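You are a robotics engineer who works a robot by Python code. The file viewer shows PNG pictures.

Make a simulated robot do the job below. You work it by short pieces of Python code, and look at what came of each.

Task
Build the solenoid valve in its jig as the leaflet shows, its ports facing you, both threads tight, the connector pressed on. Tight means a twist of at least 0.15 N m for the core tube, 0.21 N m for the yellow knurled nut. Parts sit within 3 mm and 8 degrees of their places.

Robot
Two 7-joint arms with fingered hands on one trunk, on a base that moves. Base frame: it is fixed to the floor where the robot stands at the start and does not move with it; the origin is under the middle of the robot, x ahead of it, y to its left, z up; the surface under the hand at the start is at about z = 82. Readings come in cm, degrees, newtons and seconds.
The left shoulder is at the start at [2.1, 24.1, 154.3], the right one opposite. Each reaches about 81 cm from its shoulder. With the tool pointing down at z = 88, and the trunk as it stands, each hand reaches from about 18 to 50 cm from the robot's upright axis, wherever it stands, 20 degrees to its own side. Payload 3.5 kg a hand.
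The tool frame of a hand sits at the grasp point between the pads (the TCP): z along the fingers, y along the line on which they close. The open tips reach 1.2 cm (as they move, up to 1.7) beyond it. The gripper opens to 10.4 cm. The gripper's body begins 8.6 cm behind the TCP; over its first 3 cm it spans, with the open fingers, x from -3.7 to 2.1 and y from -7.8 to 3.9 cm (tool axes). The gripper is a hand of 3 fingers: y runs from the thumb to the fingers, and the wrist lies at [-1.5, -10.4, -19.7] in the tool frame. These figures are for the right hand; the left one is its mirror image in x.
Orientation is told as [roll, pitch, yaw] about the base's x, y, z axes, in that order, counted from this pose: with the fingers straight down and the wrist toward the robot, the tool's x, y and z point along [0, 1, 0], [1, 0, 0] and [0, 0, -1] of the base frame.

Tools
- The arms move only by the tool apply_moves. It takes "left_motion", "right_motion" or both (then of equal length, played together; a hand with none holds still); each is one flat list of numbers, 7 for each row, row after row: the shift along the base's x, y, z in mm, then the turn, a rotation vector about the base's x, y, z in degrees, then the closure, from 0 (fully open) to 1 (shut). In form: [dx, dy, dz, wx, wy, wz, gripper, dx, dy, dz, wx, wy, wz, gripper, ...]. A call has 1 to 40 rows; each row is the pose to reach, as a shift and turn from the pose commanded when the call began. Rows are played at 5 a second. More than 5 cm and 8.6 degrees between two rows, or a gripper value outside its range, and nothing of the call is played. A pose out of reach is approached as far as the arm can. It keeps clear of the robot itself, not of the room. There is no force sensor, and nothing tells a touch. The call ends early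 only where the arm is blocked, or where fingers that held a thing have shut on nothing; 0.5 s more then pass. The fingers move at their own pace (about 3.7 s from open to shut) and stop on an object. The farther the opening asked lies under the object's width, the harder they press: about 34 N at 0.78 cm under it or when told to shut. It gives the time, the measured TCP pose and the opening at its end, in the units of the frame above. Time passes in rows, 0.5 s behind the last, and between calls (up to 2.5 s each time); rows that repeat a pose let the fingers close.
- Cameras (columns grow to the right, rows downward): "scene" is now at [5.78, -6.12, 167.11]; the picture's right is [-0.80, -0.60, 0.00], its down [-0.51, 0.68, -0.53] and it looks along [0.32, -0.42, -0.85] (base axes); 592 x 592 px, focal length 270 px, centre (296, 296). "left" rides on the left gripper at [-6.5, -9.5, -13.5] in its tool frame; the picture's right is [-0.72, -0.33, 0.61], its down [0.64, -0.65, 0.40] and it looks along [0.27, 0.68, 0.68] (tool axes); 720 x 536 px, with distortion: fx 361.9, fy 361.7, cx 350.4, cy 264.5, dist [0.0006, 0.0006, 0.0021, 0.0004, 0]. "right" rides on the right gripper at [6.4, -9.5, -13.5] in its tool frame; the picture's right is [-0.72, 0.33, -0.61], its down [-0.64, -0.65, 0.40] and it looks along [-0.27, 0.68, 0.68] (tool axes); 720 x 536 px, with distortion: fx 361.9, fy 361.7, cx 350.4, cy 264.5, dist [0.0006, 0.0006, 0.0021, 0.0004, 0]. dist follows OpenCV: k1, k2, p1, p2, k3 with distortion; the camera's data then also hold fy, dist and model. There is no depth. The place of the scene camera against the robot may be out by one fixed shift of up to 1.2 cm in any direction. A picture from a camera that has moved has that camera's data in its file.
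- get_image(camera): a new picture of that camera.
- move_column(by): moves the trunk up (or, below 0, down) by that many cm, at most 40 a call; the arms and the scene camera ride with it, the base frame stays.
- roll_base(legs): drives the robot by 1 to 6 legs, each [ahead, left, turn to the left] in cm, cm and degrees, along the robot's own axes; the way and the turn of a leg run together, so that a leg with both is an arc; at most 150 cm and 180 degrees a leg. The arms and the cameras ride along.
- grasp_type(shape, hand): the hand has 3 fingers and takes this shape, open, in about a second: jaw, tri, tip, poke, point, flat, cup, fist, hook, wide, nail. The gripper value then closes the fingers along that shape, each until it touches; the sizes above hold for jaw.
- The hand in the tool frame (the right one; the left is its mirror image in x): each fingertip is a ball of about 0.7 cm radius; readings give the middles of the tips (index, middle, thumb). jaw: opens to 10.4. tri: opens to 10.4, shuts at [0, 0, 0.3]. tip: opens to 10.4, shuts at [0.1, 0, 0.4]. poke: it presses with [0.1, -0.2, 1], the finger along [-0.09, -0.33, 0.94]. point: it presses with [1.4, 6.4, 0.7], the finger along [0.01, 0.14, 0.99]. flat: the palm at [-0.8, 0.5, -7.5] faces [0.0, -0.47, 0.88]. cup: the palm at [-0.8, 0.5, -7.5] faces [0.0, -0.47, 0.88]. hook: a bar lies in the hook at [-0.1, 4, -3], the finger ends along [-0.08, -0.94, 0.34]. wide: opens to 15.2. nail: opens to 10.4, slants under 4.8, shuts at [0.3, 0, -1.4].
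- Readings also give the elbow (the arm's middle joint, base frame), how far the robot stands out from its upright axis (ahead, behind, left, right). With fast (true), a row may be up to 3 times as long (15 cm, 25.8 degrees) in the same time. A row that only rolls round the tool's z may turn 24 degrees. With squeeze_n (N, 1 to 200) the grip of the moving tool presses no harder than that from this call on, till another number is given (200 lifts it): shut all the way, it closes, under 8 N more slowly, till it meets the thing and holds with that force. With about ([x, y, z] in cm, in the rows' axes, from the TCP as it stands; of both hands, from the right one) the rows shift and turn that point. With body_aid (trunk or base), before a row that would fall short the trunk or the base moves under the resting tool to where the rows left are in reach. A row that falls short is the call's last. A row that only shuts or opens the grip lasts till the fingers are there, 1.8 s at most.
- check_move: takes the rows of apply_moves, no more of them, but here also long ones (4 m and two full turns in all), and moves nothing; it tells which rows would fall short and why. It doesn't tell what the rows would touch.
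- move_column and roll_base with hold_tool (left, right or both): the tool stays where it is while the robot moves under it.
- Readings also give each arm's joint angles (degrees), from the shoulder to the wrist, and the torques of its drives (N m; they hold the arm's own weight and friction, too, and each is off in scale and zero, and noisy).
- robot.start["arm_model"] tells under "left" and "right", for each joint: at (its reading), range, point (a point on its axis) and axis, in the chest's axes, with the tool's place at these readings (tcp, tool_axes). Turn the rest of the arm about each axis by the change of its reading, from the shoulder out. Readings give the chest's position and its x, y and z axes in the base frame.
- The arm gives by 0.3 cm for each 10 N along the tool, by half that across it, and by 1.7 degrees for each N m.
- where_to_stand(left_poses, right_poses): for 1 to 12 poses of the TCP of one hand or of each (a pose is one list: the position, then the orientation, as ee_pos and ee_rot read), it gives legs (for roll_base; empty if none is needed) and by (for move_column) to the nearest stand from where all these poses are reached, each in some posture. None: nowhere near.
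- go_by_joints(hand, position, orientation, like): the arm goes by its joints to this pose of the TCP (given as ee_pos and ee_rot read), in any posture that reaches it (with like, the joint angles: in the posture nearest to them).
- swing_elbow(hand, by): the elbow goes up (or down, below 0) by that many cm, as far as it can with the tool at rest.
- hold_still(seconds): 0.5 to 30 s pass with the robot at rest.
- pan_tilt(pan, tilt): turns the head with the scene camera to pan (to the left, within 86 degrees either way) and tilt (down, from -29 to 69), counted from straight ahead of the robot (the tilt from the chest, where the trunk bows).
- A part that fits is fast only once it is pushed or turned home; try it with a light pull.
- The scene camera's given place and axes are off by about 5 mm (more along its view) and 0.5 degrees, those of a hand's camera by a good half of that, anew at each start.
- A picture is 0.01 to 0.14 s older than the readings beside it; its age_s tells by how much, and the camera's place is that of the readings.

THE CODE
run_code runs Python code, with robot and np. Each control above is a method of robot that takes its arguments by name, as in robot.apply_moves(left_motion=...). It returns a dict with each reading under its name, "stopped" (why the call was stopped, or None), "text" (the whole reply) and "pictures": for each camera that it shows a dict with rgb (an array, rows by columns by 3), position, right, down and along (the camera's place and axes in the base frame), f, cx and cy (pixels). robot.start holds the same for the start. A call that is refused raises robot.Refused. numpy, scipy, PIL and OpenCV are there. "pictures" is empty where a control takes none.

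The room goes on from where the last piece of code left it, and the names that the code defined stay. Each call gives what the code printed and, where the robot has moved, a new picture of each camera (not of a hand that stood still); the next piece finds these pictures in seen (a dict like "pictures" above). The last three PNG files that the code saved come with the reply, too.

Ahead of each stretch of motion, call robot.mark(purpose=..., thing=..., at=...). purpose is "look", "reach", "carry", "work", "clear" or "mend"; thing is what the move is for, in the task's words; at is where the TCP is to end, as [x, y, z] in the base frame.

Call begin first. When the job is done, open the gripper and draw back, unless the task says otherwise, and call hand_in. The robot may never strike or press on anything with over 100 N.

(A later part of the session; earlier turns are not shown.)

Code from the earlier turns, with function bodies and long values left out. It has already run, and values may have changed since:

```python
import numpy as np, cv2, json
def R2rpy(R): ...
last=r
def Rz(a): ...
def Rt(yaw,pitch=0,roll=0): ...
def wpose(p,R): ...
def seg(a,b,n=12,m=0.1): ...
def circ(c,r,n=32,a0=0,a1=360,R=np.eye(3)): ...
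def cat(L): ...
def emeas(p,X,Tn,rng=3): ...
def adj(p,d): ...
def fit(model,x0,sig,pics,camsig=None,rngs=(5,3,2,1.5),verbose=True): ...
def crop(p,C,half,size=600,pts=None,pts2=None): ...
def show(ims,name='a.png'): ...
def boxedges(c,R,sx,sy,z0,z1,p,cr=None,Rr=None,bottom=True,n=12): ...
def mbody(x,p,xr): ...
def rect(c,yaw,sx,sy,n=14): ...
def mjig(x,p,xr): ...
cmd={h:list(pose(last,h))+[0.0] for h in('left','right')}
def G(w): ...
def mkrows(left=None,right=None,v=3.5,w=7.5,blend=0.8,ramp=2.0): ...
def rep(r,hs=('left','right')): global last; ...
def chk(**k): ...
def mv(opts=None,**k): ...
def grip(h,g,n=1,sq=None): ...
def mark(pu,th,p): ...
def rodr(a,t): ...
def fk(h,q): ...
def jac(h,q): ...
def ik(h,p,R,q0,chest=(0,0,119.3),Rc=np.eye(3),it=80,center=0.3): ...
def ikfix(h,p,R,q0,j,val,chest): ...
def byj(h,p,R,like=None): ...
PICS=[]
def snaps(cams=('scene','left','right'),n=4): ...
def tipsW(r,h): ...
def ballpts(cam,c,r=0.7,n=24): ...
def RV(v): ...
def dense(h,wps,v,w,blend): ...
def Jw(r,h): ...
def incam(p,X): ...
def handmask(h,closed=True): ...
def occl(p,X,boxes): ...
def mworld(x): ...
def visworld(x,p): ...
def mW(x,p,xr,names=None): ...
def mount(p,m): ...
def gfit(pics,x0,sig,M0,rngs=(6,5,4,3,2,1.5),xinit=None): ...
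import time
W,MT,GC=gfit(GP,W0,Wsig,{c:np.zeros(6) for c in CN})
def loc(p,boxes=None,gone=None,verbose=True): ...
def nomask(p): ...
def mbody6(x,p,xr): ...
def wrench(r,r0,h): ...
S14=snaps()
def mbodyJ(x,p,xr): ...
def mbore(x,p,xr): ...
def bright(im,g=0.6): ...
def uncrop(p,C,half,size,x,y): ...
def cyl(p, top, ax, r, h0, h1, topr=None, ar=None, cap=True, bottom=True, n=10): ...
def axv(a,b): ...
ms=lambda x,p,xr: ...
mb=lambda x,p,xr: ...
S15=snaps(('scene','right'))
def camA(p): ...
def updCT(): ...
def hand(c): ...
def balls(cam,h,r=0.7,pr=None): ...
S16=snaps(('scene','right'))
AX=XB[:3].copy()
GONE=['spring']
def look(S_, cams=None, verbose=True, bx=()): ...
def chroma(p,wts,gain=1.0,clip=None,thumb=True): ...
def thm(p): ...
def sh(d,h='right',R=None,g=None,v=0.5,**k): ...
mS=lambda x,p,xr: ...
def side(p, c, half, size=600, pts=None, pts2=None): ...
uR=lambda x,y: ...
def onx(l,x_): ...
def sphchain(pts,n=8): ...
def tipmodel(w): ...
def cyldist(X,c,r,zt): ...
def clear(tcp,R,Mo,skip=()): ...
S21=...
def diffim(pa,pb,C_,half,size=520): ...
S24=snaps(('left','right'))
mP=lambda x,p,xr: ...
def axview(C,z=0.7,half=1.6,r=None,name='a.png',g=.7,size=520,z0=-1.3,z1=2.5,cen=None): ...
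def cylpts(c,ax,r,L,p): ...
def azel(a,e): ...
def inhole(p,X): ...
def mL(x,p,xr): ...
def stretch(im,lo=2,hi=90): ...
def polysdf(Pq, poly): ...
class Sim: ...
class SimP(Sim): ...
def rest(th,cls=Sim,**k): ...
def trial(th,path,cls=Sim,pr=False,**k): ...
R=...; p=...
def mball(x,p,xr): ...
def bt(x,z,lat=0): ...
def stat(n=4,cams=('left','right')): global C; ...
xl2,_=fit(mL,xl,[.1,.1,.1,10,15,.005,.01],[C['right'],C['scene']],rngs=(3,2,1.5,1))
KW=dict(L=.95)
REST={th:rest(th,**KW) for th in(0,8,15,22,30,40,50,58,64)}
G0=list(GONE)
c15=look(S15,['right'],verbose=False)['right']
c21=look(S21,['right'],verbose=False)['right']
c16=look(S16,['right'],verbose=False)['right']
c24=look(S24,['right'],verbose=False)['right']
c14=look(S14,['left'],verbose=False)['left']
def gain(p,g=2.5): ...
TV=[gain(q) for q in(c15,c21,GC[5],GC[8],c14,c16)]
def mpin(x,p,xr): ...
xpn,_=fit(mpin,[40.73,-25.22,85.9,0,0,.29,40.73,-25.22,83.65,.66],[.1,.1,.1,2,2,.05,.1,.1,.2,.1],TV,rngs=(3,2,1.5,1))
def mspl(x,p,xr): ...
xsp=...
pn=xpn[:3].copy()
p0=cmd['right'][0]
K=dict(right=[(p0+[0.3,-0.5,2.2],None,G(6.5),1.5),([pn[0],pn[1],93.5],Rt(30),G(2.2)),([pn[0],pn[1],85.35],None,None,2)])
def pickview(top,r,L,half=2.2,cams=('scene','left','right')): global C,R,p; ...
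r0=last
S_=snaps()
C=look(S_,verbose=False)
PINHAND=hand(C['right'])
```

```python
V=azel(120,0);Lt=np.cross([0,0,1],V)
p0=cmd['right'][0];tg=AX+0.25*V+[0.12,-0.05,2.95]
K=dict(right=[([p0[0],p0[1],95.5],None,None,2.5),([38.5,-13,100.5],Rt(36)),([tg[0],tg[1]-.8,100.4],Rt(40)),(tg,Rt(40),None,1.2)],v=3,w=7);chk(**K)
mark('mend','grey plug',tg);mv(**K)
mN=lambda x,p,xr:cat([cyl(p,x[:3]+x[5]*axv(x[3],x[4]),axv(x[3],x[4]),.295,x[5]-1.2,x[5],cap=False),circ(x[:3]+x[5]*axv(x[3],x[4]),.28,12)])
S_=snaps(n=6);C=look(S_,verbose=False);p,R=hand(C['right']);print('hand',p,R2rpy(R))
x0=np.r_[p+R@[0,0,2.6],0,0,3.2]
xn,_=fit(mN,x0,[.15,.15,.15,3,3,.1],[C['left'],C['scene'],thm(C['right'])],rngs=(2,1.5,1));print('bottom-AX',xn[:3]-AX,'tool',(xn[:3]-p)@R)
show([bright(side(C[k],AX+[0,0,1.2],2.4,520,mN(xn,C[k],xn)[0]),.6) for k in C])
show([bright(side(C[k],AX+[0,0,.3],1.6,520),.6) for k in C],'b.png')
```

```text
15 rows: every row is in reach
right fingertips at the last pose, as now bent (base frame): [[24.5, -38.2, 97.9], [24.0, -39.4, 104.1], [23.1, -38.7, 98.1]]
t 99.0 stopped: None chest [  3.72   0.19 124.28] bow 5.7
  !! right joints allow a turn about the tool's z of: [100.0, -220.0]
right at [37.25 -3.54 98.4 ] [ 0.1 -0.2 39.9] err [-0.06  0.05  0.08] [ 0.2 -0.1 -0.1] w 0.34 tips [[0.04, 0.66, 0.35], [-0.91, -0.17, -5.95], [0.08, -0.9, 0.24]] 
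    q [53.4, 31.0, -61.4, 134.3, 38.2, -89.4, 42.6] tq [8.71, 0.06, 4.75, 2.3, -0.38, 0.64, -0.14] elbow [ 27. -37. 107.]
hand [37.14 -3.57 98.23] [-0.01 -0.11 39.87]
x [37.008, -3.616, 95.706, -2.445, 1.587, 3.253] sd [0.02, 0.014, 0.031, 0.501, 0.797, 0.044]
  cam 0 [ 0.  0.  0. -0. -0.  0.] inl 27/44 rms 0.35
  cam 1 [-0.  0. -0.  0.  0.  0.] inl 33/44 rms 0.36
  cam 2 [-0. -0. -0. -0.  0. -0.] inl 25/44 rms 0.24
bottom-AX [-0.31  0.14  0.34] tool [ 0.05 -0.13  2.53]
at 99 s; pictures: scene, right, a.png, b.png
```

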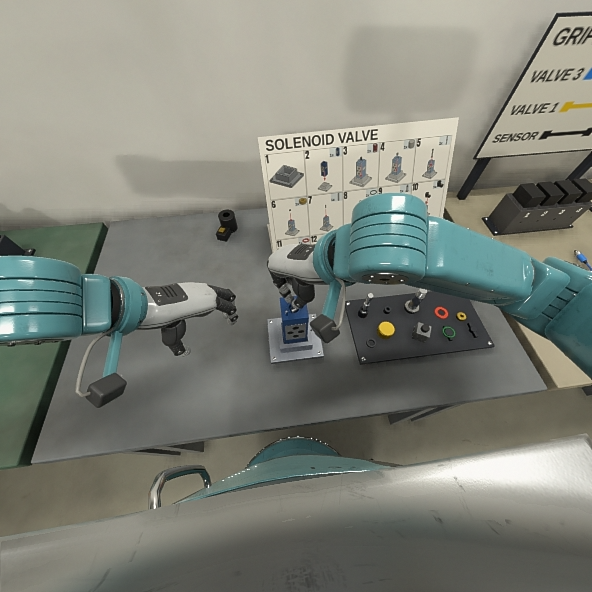

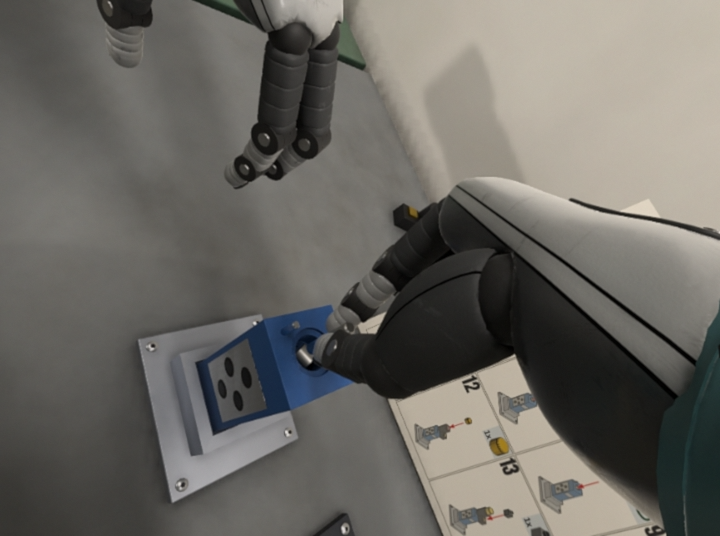

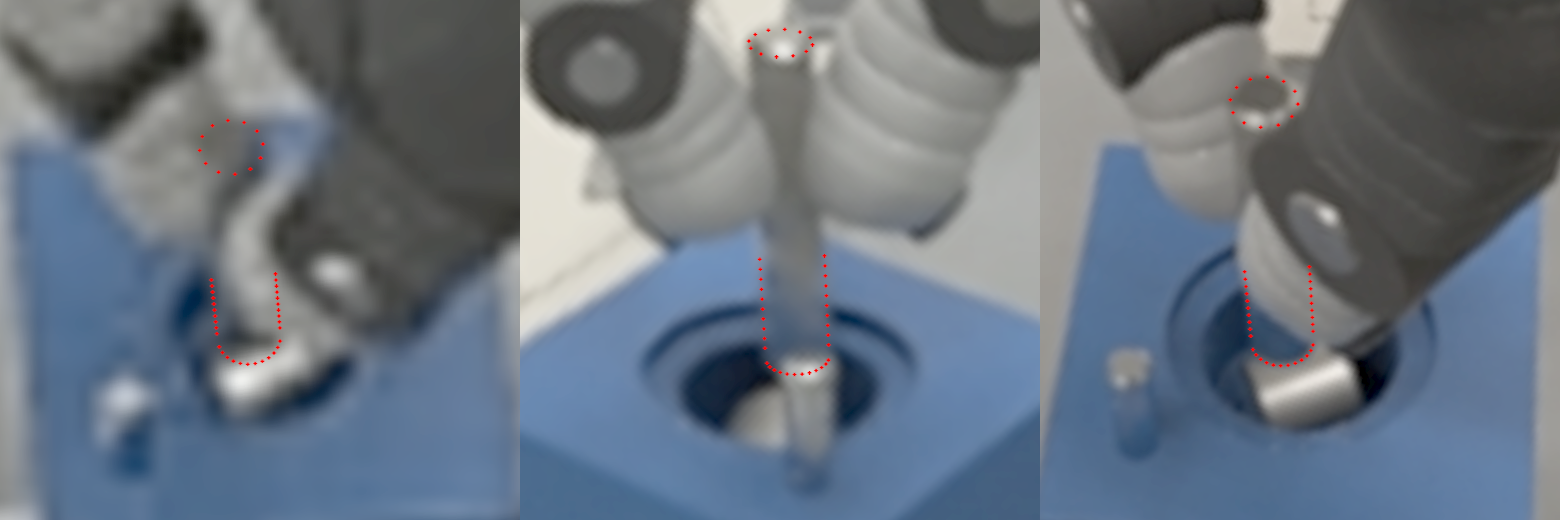

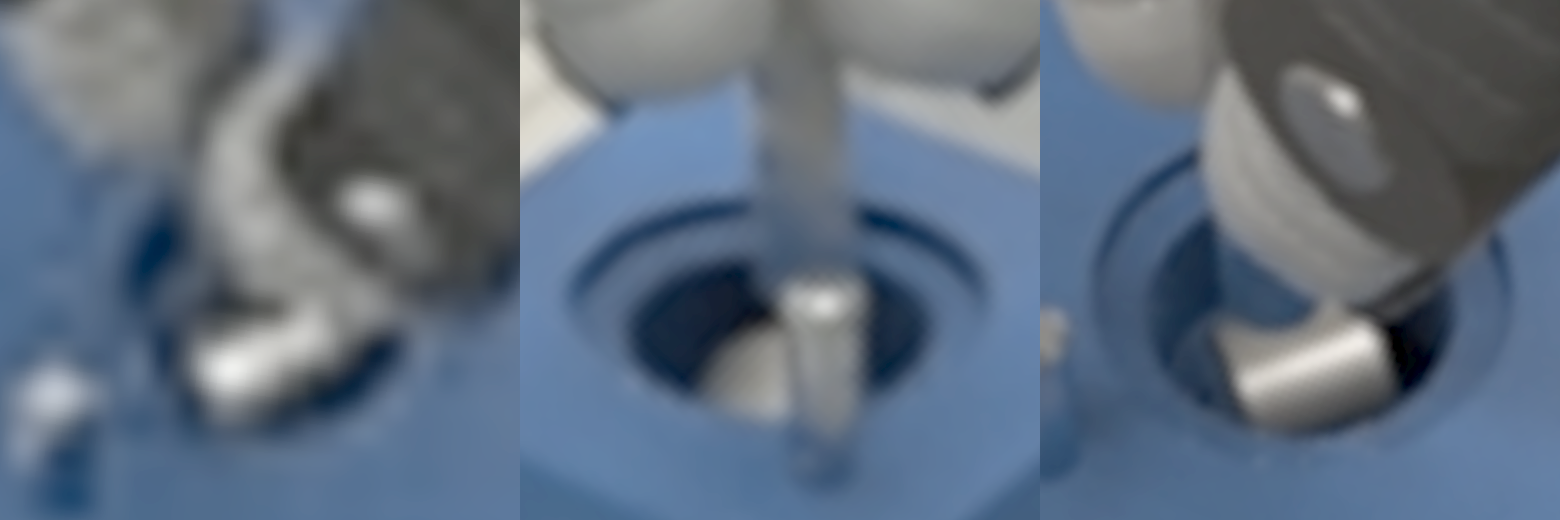

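```python
SimP.rt=.3;t0=time.time()
FR=((.15,.15),(.25,.25),(.35,.35),(.5,.5),(.7,.7))
for path in ([(.2,-.62),(.62,-.7)],[(.2,-.62),(.62,-.9)],[(.35,-.62),(.62,-.8)],[(.2,-.62),(.7,-.75),(.7,-.95)],[(.2,-.62),(.55,-.75)],[(0,-.62),(.62,-.7)]):
    print(path,[trial(0,path,SimP,mu=a,muf=b,**KW) for a,b in FR],[trial(0,path,SimP,mu=a,muf=b,L=.98,pc=.015) for a,b in FR])
print(time.time()-t0)
```

```text
[(0.2, -0.62), (0.62, -0.7)] ['5', '1', '18', '5', '0'] ['0', '0', '0', '0', '0']
[(0.2, -0.62), (0.62, -0.9)] ['6', '12', '17', '3', '0'] ['0', '0', '0', '1', '0']
[(0.35, -0.62), (0.62, -0.8)] ['1', '14', '6', '0', '0'] ['0', '0', '0', '0', '0']
[(0.2, -0.62), (0.7, -0.75), (0.7, -0.95)] ['8', '18', '6', '38', '1'] ['0', '5', '7', '18', '1']
[(0.2, -0.62), (0.55, -0.75)] ['1', '1', '1', '0', '0'] ['0', '0', '0', '0', '0']
[(0, -0.62), (0.62, -0.7)] ['6', '1', '18', '5', '0'] ['0', '0', '0', '0', '0']
18.194193124771118
at 99 s; pictures: none, as the robot has not moved
```

```python
class SimT(Sim):
    rt=.3;beta=0;e=.03
    def tool(s):
        e=s.e;a=s.rt-e;b=np.radians(s.beta);up=np.array([np.sin(b),0,np.cos(b)]);ex=np.array([np.cos(b),0,-np.sin(b)]);o=np.array([s.q[3],0,s.q[4]])+e*up
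        T=[(o+sg*a*ex,e) for sg in(1,-1)]
        Vv=np.r_[s.rim[[0,60,61,121,122,182,183,243]]@s.Rm().T+[s.q[0],0,s.q[1]],[[.955,0,-.23],[-.955,0,-.23]]]
        for v in Vv:
            dx=(v-o)@ex;dz=(v-o)@up
            if abs(dx)<a and -e-.02<dz<0:T.append((o+dx*ex,e))
            elif dz>0 and a<abs(dx)<a+e+.02:T.append((o+np.sign(dx)*a*ex+dz*up,e))
        return T
print(trial(0,[(.2,-.62),(.4,-.66),(.62,-.7),(.7,-.75)],SimT,pr=True,mu=.25,muf=.25,L=.96,pc=.015))
print(trial(0,[(.2,-.62),(.4,-.66),(.62,-.7),(.7,-.75)],SimT,pr=True,mu=.25,muf=.25,**KW))
t0=time.time()
FR=((.15,.15),(.3,.3),(.5,.5),(.7,.7))
for beta,path in ((-20,[(.3,-.5),(.72,-.6),(.72,-.8)]),(20,[(.0,-.55),(.4,-.62),(.6,-.8)]),(-25,[(-.6,-.4),(-.6,-.62),(-.2,-.58),(.2,-.58)]),(-40,[(-.55,-.35),(-.55,-.62),(-.2,-.58),(.2,-.58)]),(0,[(-.72,-.4),(-.72,-.7),(-.3,-.65),(0,-.65)]),(25,[(-.8,-.3),(-.8,-.55),(-.3,-.55),(0,-.55)])):
    SimT.beta=beta
    print(beta,path,[trial(0,path,SimT,mu=a,muf=b,**KW) for a,b in FR],[trial(0,path,SimT,mu=a,muf=b,L=.96,pc=.015) for a,b in FR])
print(time.time()-t0)
```

```text
(0.2, -0.62) x-0.00 z-1.02 th  0 b(0.20 -0.46) F(-0.0 -1.9)
(0.4, -0.66) x-0.00 z-1.02 th  0 b(0.35 -0.46) F(0.6 -2.4)
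(0.62, -0.7) x-0.00 z-1.02 th  0 b(0.56 -0.46) F(0.8 -2.9)
(0.7, -0.75) x0.00 z-1.02 th  1 b(0.63 -0.46) F(0.8 -3.5)
[np.float64(0.6292408645153319), np.float64(-0.21177046207779082)] x-0.00 z-1.02 th  0 b(0.63 -0.22) F(-0.0 0.1)
0
(0.2, -0.62) x-0.00 z-1.07 th  0 b(0.20 -0.51) F(-0.0 -1.3)
(0.4, -0.66) x-0.00 z-1.07 th  0 b(0.36 -0.51) F(0.5 -1.8)
(0.62, -0.7) x0.02 z-1.05 th  5 b(0.58 -0.51) F(0.4 -2.3)
(0.7, -0.75) x0.01 z-1.03 th 14 b(0.65 -0.54) F(0.6 -2.5)
[np.float64(0.648522648627514), np.float64(-0.29344389081280764)] x0.00 z-1.07 th 18 b(0.65 -0.30) F(-0.0 0.1)
18
-20 [(0.3, -0.5), (0.72, -0.6), (0.72, -0.8)] ['6', '25', '42', '1'] ['0', '0', '33', '0']
20 [(0.0, -0.55), (0.4, -0.62), (0.6, -0.8)] ['8', '18', '15', '6'] ['23', '21', '8', '4']
-25 [(-0.6, -0.4), (-0.6, -0.62), (-0.2, -0.58), (0.2, -0.58)] ['-1', '-1', '10', '10'] ['0', '0', '11*', '11*']
-40 [(-0.55, -0.35), (-0.55, -0.62), (-0.2, -0.58), (0.2, -0.58)] ['42', '31', '18', '17'] ['42', '34', '17*', '17*']
0 [(-0.72, -0.4), (-0.72, -0.7), (-0.3, -0.65), (0, -0.65)] ['47', '23', '16', '15'] ['0', '0', '0', '0']
25 [(-0.8, -0.3), (-0.8, -0.55), (-0.3, -0.55), (0, -0.55)] ['-1', '4', '0', '0'] ['0', '0', '0', '0']
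18.0624041557312
at 99 s; pictures: none, as the robot has not moved
```

```python
ntool=(xn[:3]-p)@R;e=xn[:3]-(cmd['right'][0]+cmd['right'][1]@ntool);Rn=RV([2.0,-1.5,0])@cmd['right'][1];print(e)
def nt(x,z,lat=0): return AX+x*V+lat*Lt+[0,0,z]-Rn@ntool-e
r0=last;xl=xl2.copy();Sfree=PICS[-1]
def stat(n=5,name='a.png'):
    global C,p,R
    S_=snaps(n=n);C=look(S_,verbose=False);p,R=hand(C['right']);b=p+R@ntool-AX
    print('pin end along %.2f lat %.2f z %.2f'%(b@V,b@Lt,b[2]),'F(along,lat,z)',wrench(last,r0,'right')@np.stack([V,Lt,[0,0,1]],1))
    show([bright(side(C[k],AX+[0,0,.1 if k!='left' else .9],1.7,520,cyl(C[k],AX+b+[0,0,3.25],[0,0,1],.3,0,3.25)[0],mL(xl,C[k],xl)[0]),.6) for k in C],name)
mv(right=[(nt(-.6,.0),Rn,None,.35),(nt(-.66,-.4),None,None,.15)],blend=.3);stat()
mv(right=[(nt(-.72,-.8),None,None,.1)]);stat(name='b.png')
```

```text
[-0.17  0.02 -0.09]
t 100.9 stopped: None chest [  3.72   0.19 124.28] bow 5.7
  !! right joints allow a turn about the tool's z of: [40.0, -230.0]
right at [37.8  -4.53 97.69] [ 0.7 -2.4 40. ] err [-0.08 -0.14  0.11] [0.1 0.1 0. ] w 0.37 tips [[0.04, 0.66, 0.35], [-0.91, -0.17, -5.95], [0.08, -0.9, 0.24]] 
    q [51.0, 34.4, -60.6, 134.7, 36.8, -84.4, 41.1] tq [8.31, 0.66, 4.46, 2.51, -0.37, 0.64, -0.09] elbow [ 26. -39. 107.]
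pin end along -0.68 lat -0.07 z -0.35 F(along,lat,z) [-0.15 -0.26 -0.1 ]
t 102.4 stopped: None chest [  3.72   0.18 124.29] bow 5.7
  !! right joints allow a turn about the tool's z of: [40.0, -230.0]
right at [37.9  -4.61 97.34] [ 0.8 -2.6 40. ] err [-0.01 -0.16  0.16] [0.3 0.  0. ] w 0.36 tips [[0.04, 0.66, 0.35], [-0.91, -0.17, -5.95], [0.08, -0.9, 0.24]] 
    q [50.6, 34.6, -60.7, 134.6, 36.3, -83.9, 41.0] tq [7.37, 0.14, 3.38, 1.75, -0.22, 0.34, -0.16] elbow [ 26. -39. 106.]
pin end along -0.70 lat -0.03 z -0.60 F(along,lat,z) [-0.21  0.24  3.5 ]
at 102 s; pictures: scene, right, a.png, b.png
```

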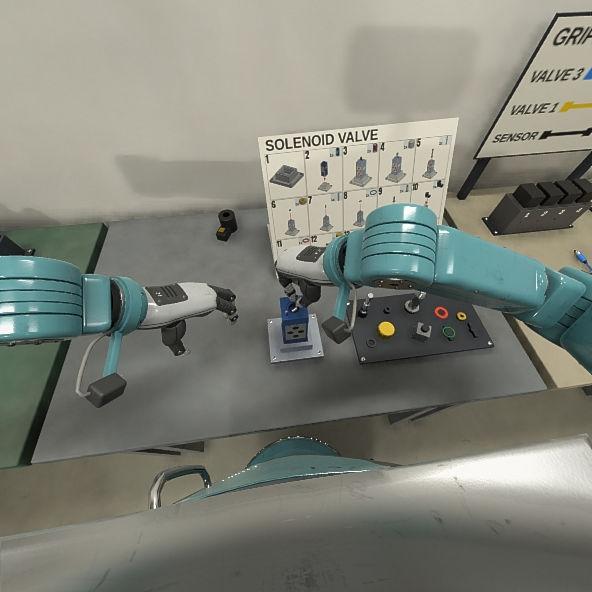

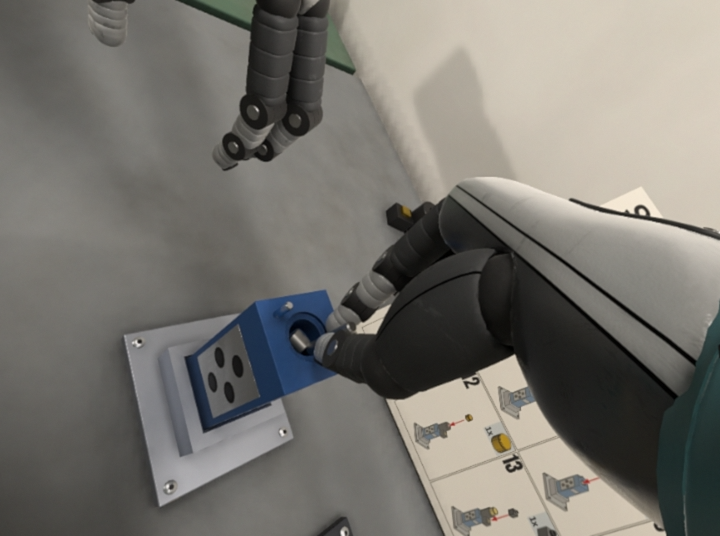

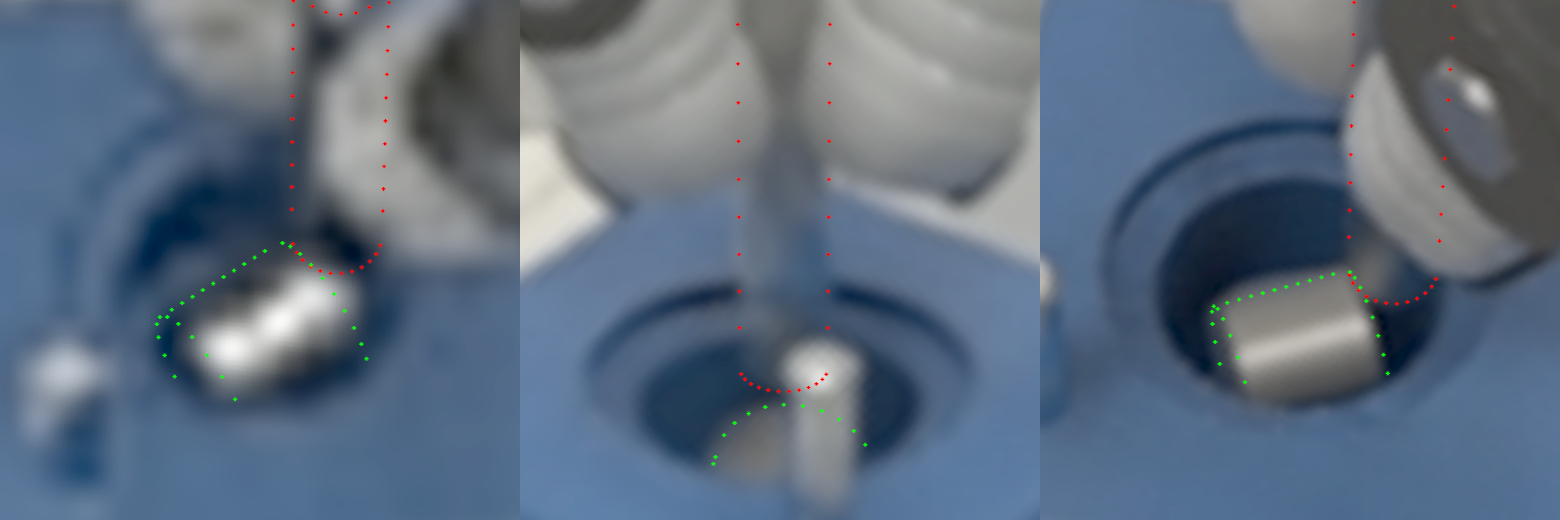

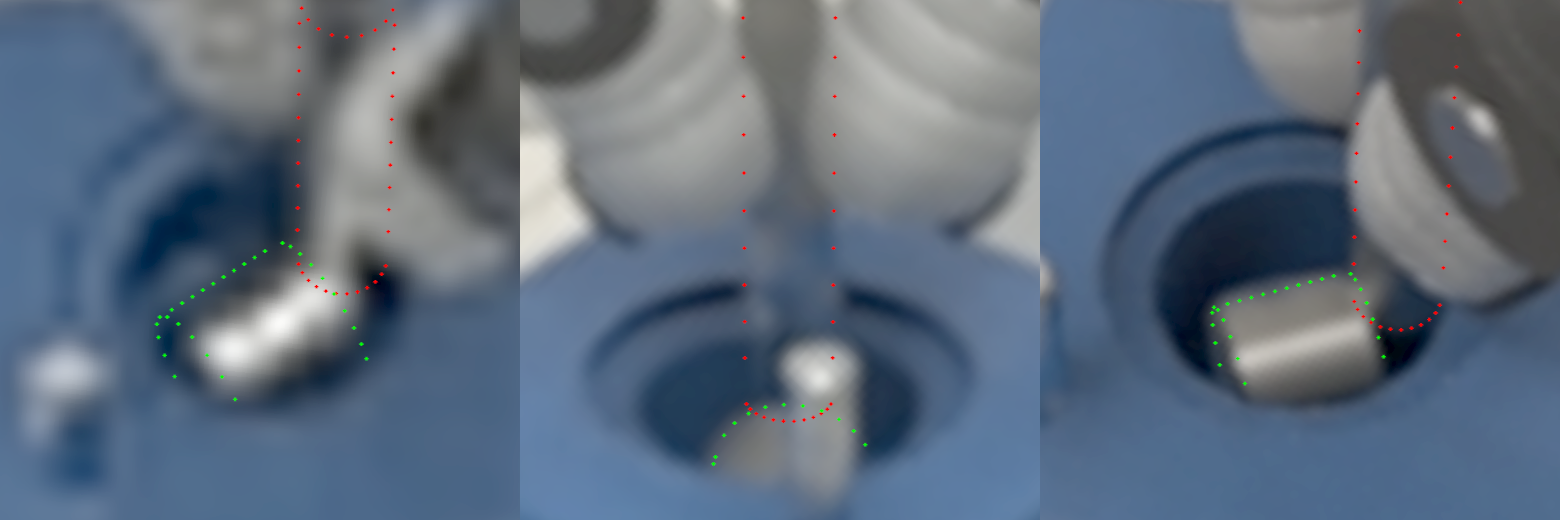

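```python
mv(right=[(nt(-.3,-.85),None,None,.1)]);stat()
show(diffim(Sfree['right'],PICS[-1]['right'],[335,338],32),'b.png')
```

```text
t 104.3 stopped: None chest [  3.71   0.18 124.28] bow 5.7
  !! right joints allow a turn about the tool's z of: [40.0, -230.0]
right at [37.63 -4.19 97.47] [ 0.8 -2.6 39.9] err [-0.07 -0.11  0.34] [ 0.3  0.  -0.1] w 0.38 tips [[0.08, 0.56, 0.36], [-0.91, -0.17, -5.95], [0.03, -0.93, 0.2]] 
    q [50.6, 33.9, -61.1, 134.6, 35.7, -84.5, 41.4] tq [7.44, -0.14, 3.03, 1.93, 0.09, 0.12, -0.1] elbow [ 26. -38. 106.]
pin end along -0.35 lat -0.06 z -0.62 F(along,lat,z) [-0.32 -1.55  3.5 ]
at 104 s; pictures: scene, right, a.png, b.png
```

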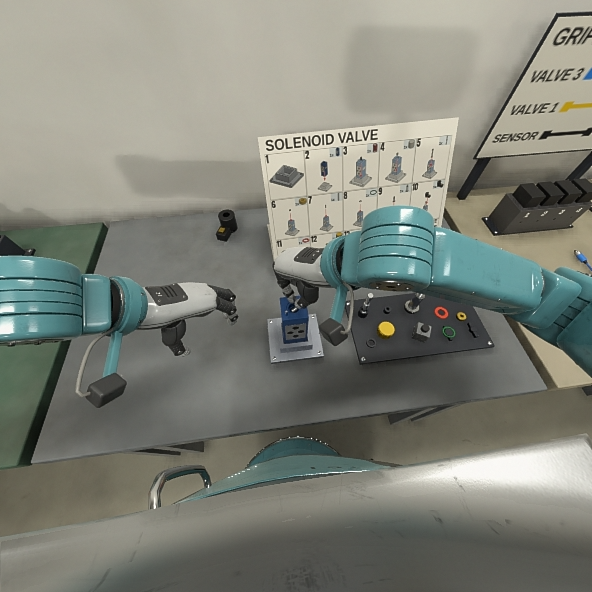

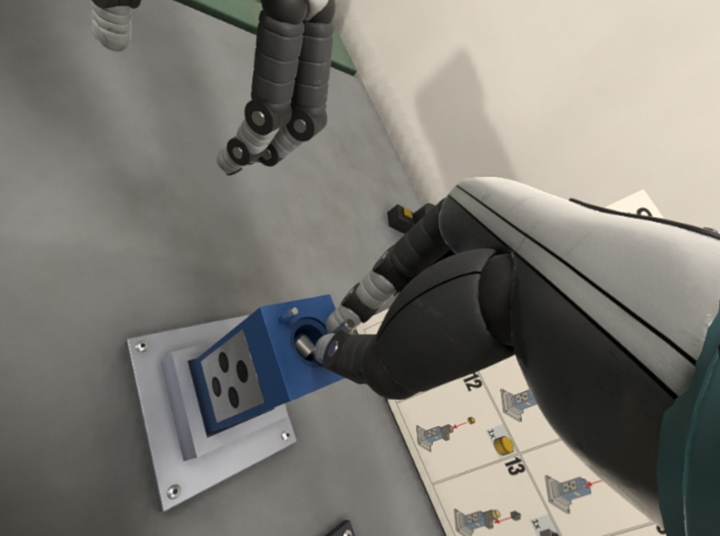

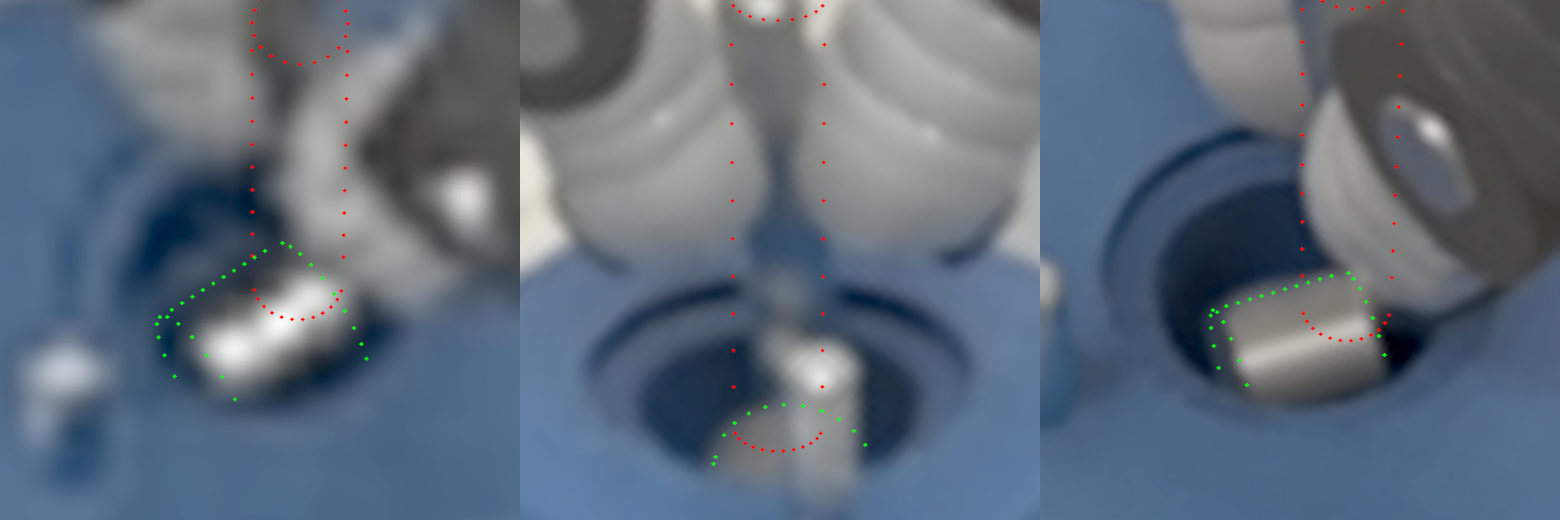

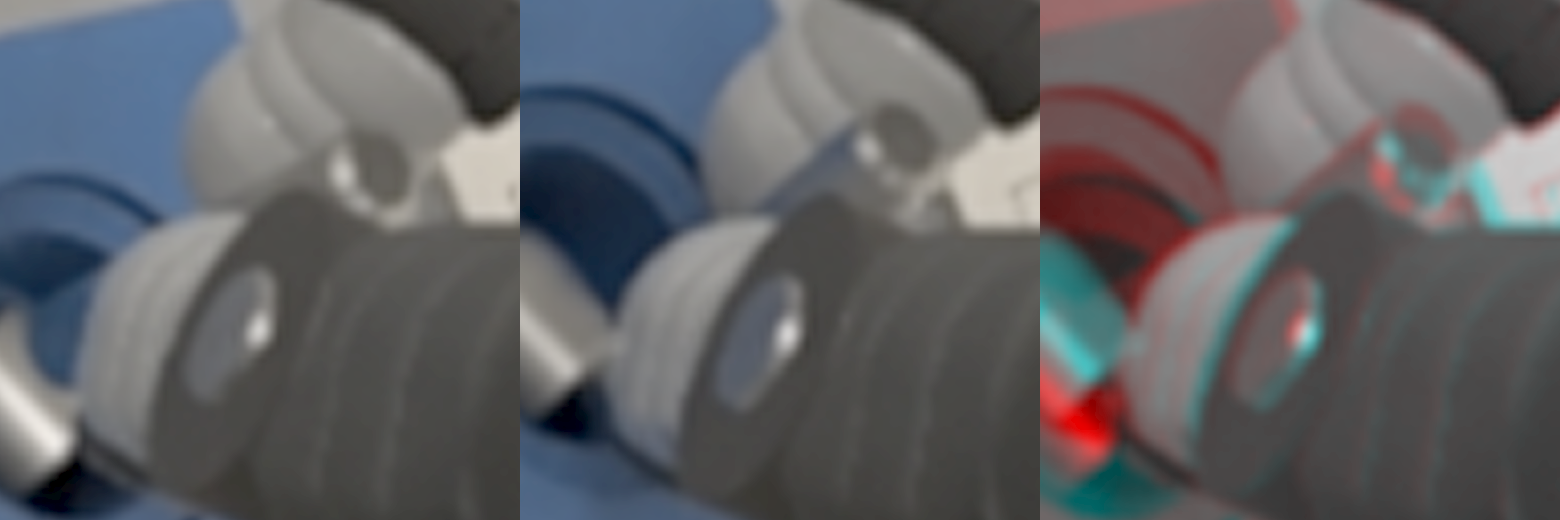

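```python
sh(0.45*V+[0,0,.75],v=.25);r0=last
def pinfit(x0=None,name='a.png',n=6,hid=0.0):
    global C,p,R,xn,xl
    S_=snaps(n=n);C=look(S_,verbose=False);p,R=hand(C['right'])
    # x: pinch point in tool, lean about tool x and y, length under the pinch
    def geo(x): a=R@RV([x[3],x[4],0])@[0,0,-1.];return p+R@x[:3]-a*x[5],a
    def m(x,q,xr):
        b,a=geo(x);return cat([cyl(q,b+3.25*a,a,.295,2.1,3.25,cap=False),cyl(q,b+3.25*a,a,.285,0,.5,bottom=False,n=4)])
    xn,_=fit(m,xn if x0 is None else x0,[.06,.06,.001,4,15,.2],[C['left'],C['scene'],thm(C['right'])],rngs=(2.5,2,1.5,1),verbose=False)
    b,a=geo(xn);B3=np.stack([V,Lt,[0,0,1]],1)
    print('xn',xn,'| end',(b-AX)@B3,'lean',np.degrees(np.arcsin(a@B3)[:2]).round(1),'pinch',(p+R@xn[:3]-AX)@B3,'F',wrench(last,r0,'right')@B3)
    show([bright(side(C[k],AX+[0,0,.6 if k!='left' else 1.1],2.1,520,m(xn,C[k],xn)[0],mL(xl,C[k],xl)[0]),.6) for k in C],name)
    return b,a
b,a=pinfit([0.03,-0.02,.45,-3,-10,1.9])
def plugfit(x0=None,name='b.png',cams=('right','scene'),sig=(.1,.1,.1,10,15)):
    global xl
    xl,_=fit(mL,xl if x0 is None else np.r_[x0,.557,.95],list(sig)+[.005,.01],[thm(C[k]) for k in cams],rngs=(3,2,1.5,1),verbose=False);print('plug',xl[:3]@np.stack([V,Lt,[0,0,1]],1),'az %.1f el %.1f'%tuple(xl[3:5]))
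    show([bright(side(C[k],AX+[0,0,-.5],1.3,390,mL(xl,C[k],xl)[0] if o else None),.6) for k,o in(('scene',1),('left',1),('right',1),('right',0))],name)
plugfit()
```

```text
t 105.9 stopped: None chest [  3.72   0.19 124.28] bow 5.7
  !! right joints allow a turn about the tool's z of: [40.0, -230.0]
right at [37.43 -3.75 97.85] [ 0.8 -2.4 40. ] err [-0.05 -0.05 -0.03] [0.2 0.2 0. ] w 0.3 tips [[0.08, 0.56, 0.36], [-0.91, -0.17, -5.95], [0.15, -1.0, 0.36]] 
    q [51.3, 32.9, -61.0, 135.1, 36.1, -86.0, 42.0] tq [9.33, -0.73, 4.63, 2.39, -0.28, 0.53, -0.09] elbow [ 26. -38. 106.]
xn [-0.06 -0.01  0.45  1.08 -8.87  2.02] | end [-0.31 -0.13 -0.02] lean [7.8 2.6] pinch [-0.03 -0.04  1.98] F [0. 0. 0.]
plug [ 0.06  0.01 -1.06] az 119.0 el -7.1
at 106 s; pictures: scene, right, a.png, b.png
```

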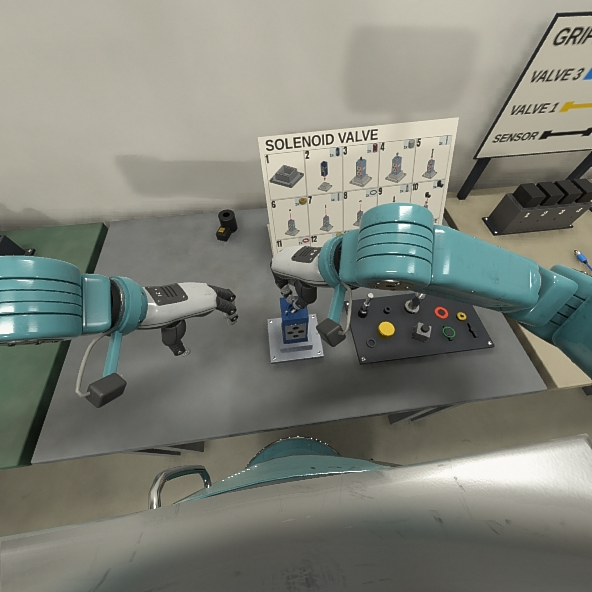

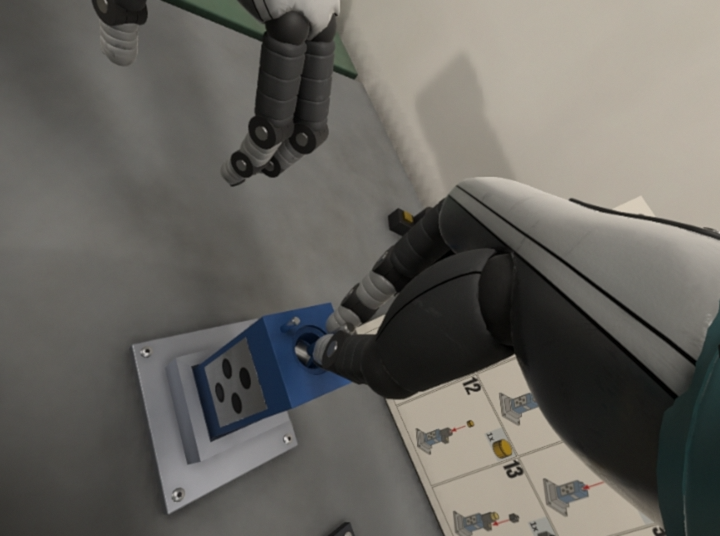

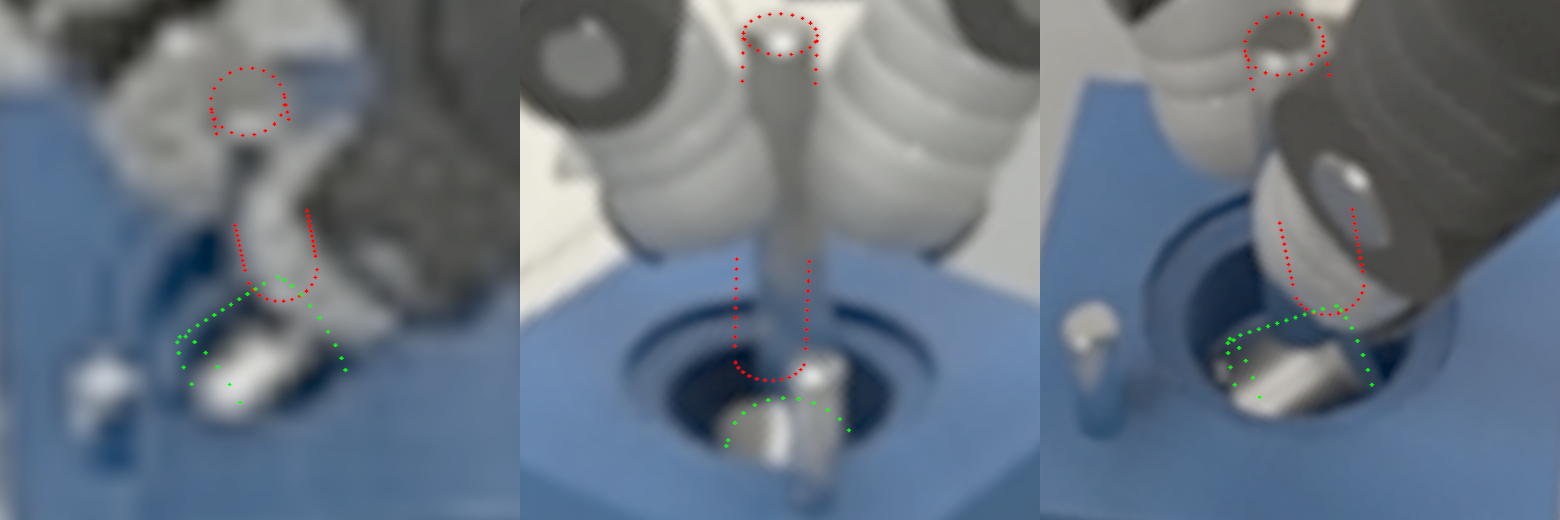

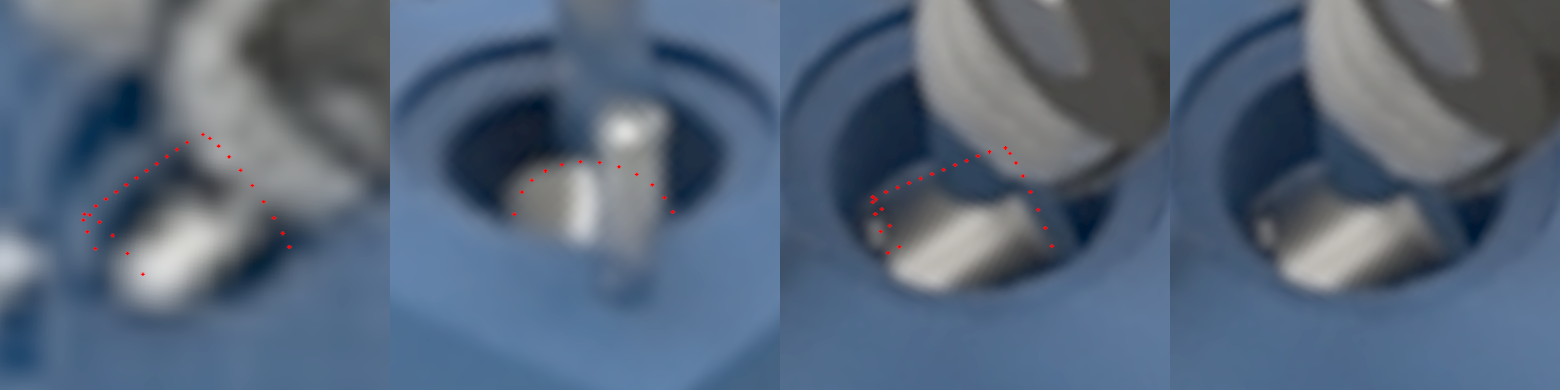

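```python
for el in(-15,-25,-35):
    plugfit([0,0,-1.07,120,el])
plugfit([0,0,-1.07,120,-25],sig=(.04,.04,.04,10,10))
b,a=pinfit([0.03,-0.02,.45,3.5,-1,2.0])
```

```text
plug [ 0.02 -0.14 -1.  ] az 128.4 el -24.3
plug [ 0.02 -0.14 -0.99] az 129.5 el -27.6
plug [ 0.02 -0.16 -1.  ] az 127.9 el -28.4
plug [ 0.02 -0.05 -1.04] az 125.2 el -26.1
xn [ 0.07 -0.07  0.45  4.72 -1.78  2.05] | end [ 0.03  0.13 -0.07] lean [ 1.5 -2.2] pinch [0.08 0.05 1.98] F [0. 0. 0.]
at 106 s; pictures: b.png, a.png
```

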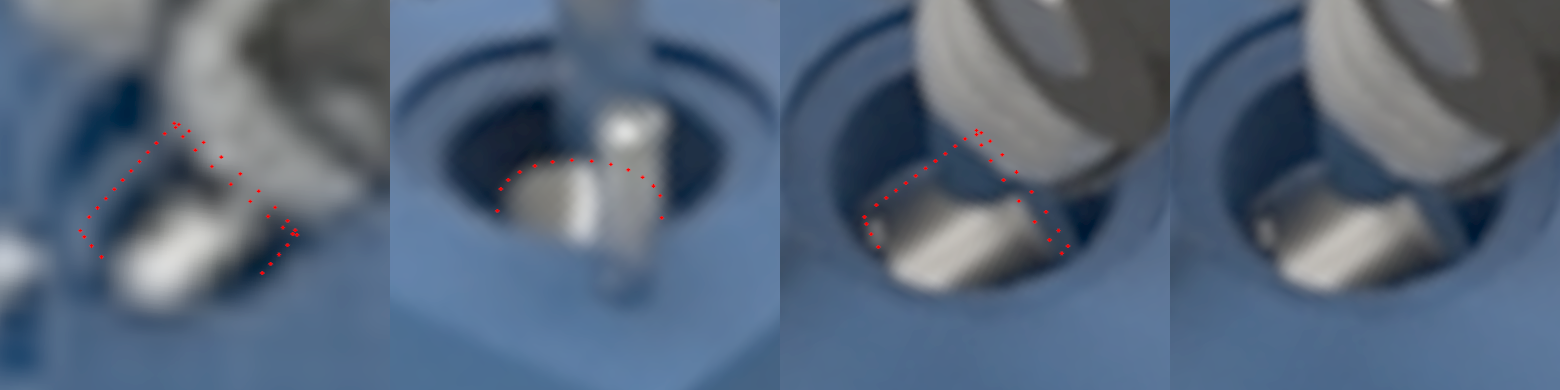

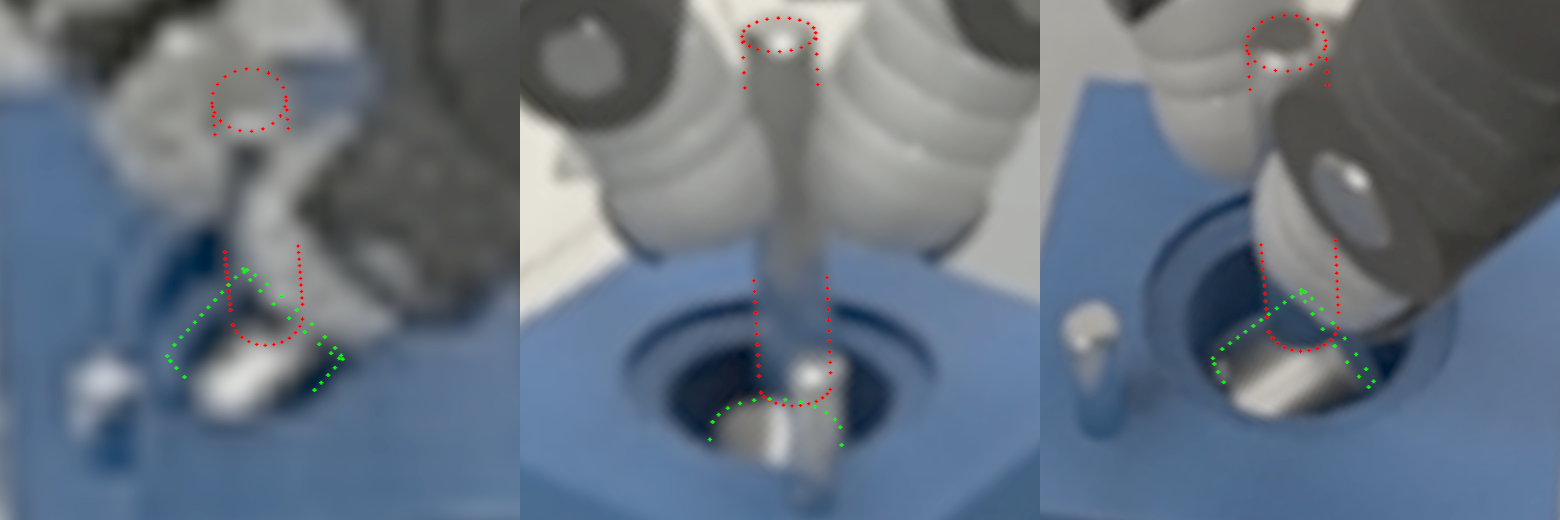

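```python
SimT.beta=0;REST[26]=rest(26,**KW);t0=time.time()
FR=((.2,.2),(.3,.3),(.45,.45))
for path in ([(-.62,-.6),(-.15,-.6)],[(-.62,-.6),(0,-.6)],[(-.62,-.6),(-.1,-.6),(.15,-.85)],[(-.62,-.52),(-.15,-.55),(.2,-.95)],[(-.62,-.75),(-.2,-.75)],[(-.62,-.75),(-.2,-.75),(0.1,-.9)],[(-.62,-.95)],[(-.62,-.5),(-.3,-.55),(-.15,-.8)]):
    print(path,[trial(26,path,SimT,mu=a,muf=b,**KW) for a,b in FR],[trial(26,path,SimT,mu=a,muf=b,L=.96,pc=.015) for a,b in FR])
print(time.time()-t0)
```

```text
[(-0.62, -0.6), (-0.15, -0.6)] ['41', '35', '29'] ['44', '40', '35']
[(-0.62, -0.6), (0, -0.6)] ['47', '44', '39'] ['51*', '48*', '45']
[(-0.62, -0.6), (-0.1, -0.6), (0.15, -0.85)] ['52', '49', '45'] ['51*', '52*', '50*']
[(-0.62, -0.52), (-0.15, -0.55), (0.2, -0.95)] ['52', '49', '47'] ['59*', '52*', '50*']
[(-0.62, -0.75), (-0.2, -0.75)] ['39', '31', '30'] ['41', '35', '33']
[(-0.62, -0.75), (-0.2, -0.75), (0.1, -0.9)] ['47', '48', '45'] ['54*', '52*', '50*']
[(-0.62, -0.95)] ['26', '26', '26'] ['26', '27', '27']
[(-0.62, -0.5), (-0.3, -0.55), (-0.15, -0.8)] ['39', '32', '26'] ['40', '38', '28']
16.88545274734497
at 106 s; pictures: none, as the robot has not moved
```

```python
V=azel(126,0);Lt=np.cross([0,0,1],V)
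ntool=(b-p)@R;e=b-(cmd['right'][0]+cmd['right'][1]@ntool);print(ntool,e)
mv(right=[(nt(-.6,-.12),None,None,.3),(nt(-.6,-.6),None,None,.2),(nt(-.1,-.6),None,None,.1),(nt(.12,-.82),None,None,.1)],blend=.4)
b,a=pinfit();plugfit([0,0,-1.07,126,-50],sig=(.1,.1,.1,10,15))
```

```text
[ 0.   -0.24  2.49] [-0.16 -0.04 -0.09]
t 109.2 stopped: None chest [  3.73   0.18 124.28] bow 5.7
  !! right joints allow a turn about the tool's z of: [40.0, -230.0]
right at [37.57 -3.68 97.13] [ 0.8 -2.4 40. ] err [ 0.04 -0.12  0.  ] [0.2 0.2 0. ] w 0.3 tips [[0.08, 0.56, 0.36], [-0.91, -0.17, -5.95], [0.02, -0.89, 0.35]] 
    q [50.3, 32.9, -61.6, 134.4, 34.9, -85.0, 41.6] tq [8.01, 0.08, 3.97, 2.76, -0.17, 0.61, -0.04] elbow [ 26. -38. 106.]
xn [-0.01 -0.04  0.45  0.63 -1.56  2.28] | end [ 0.01 -0.22 -1.05] lean [0.8 1.8] pinch [ 0.05 -0.14  1.23] F [-0.7  -0.11  0.4 ]
plug [ 0.02 -0.   -1.09] az 123.7 el -50.3
at 109 s; pictures: scene, right, a.png, b.png
```

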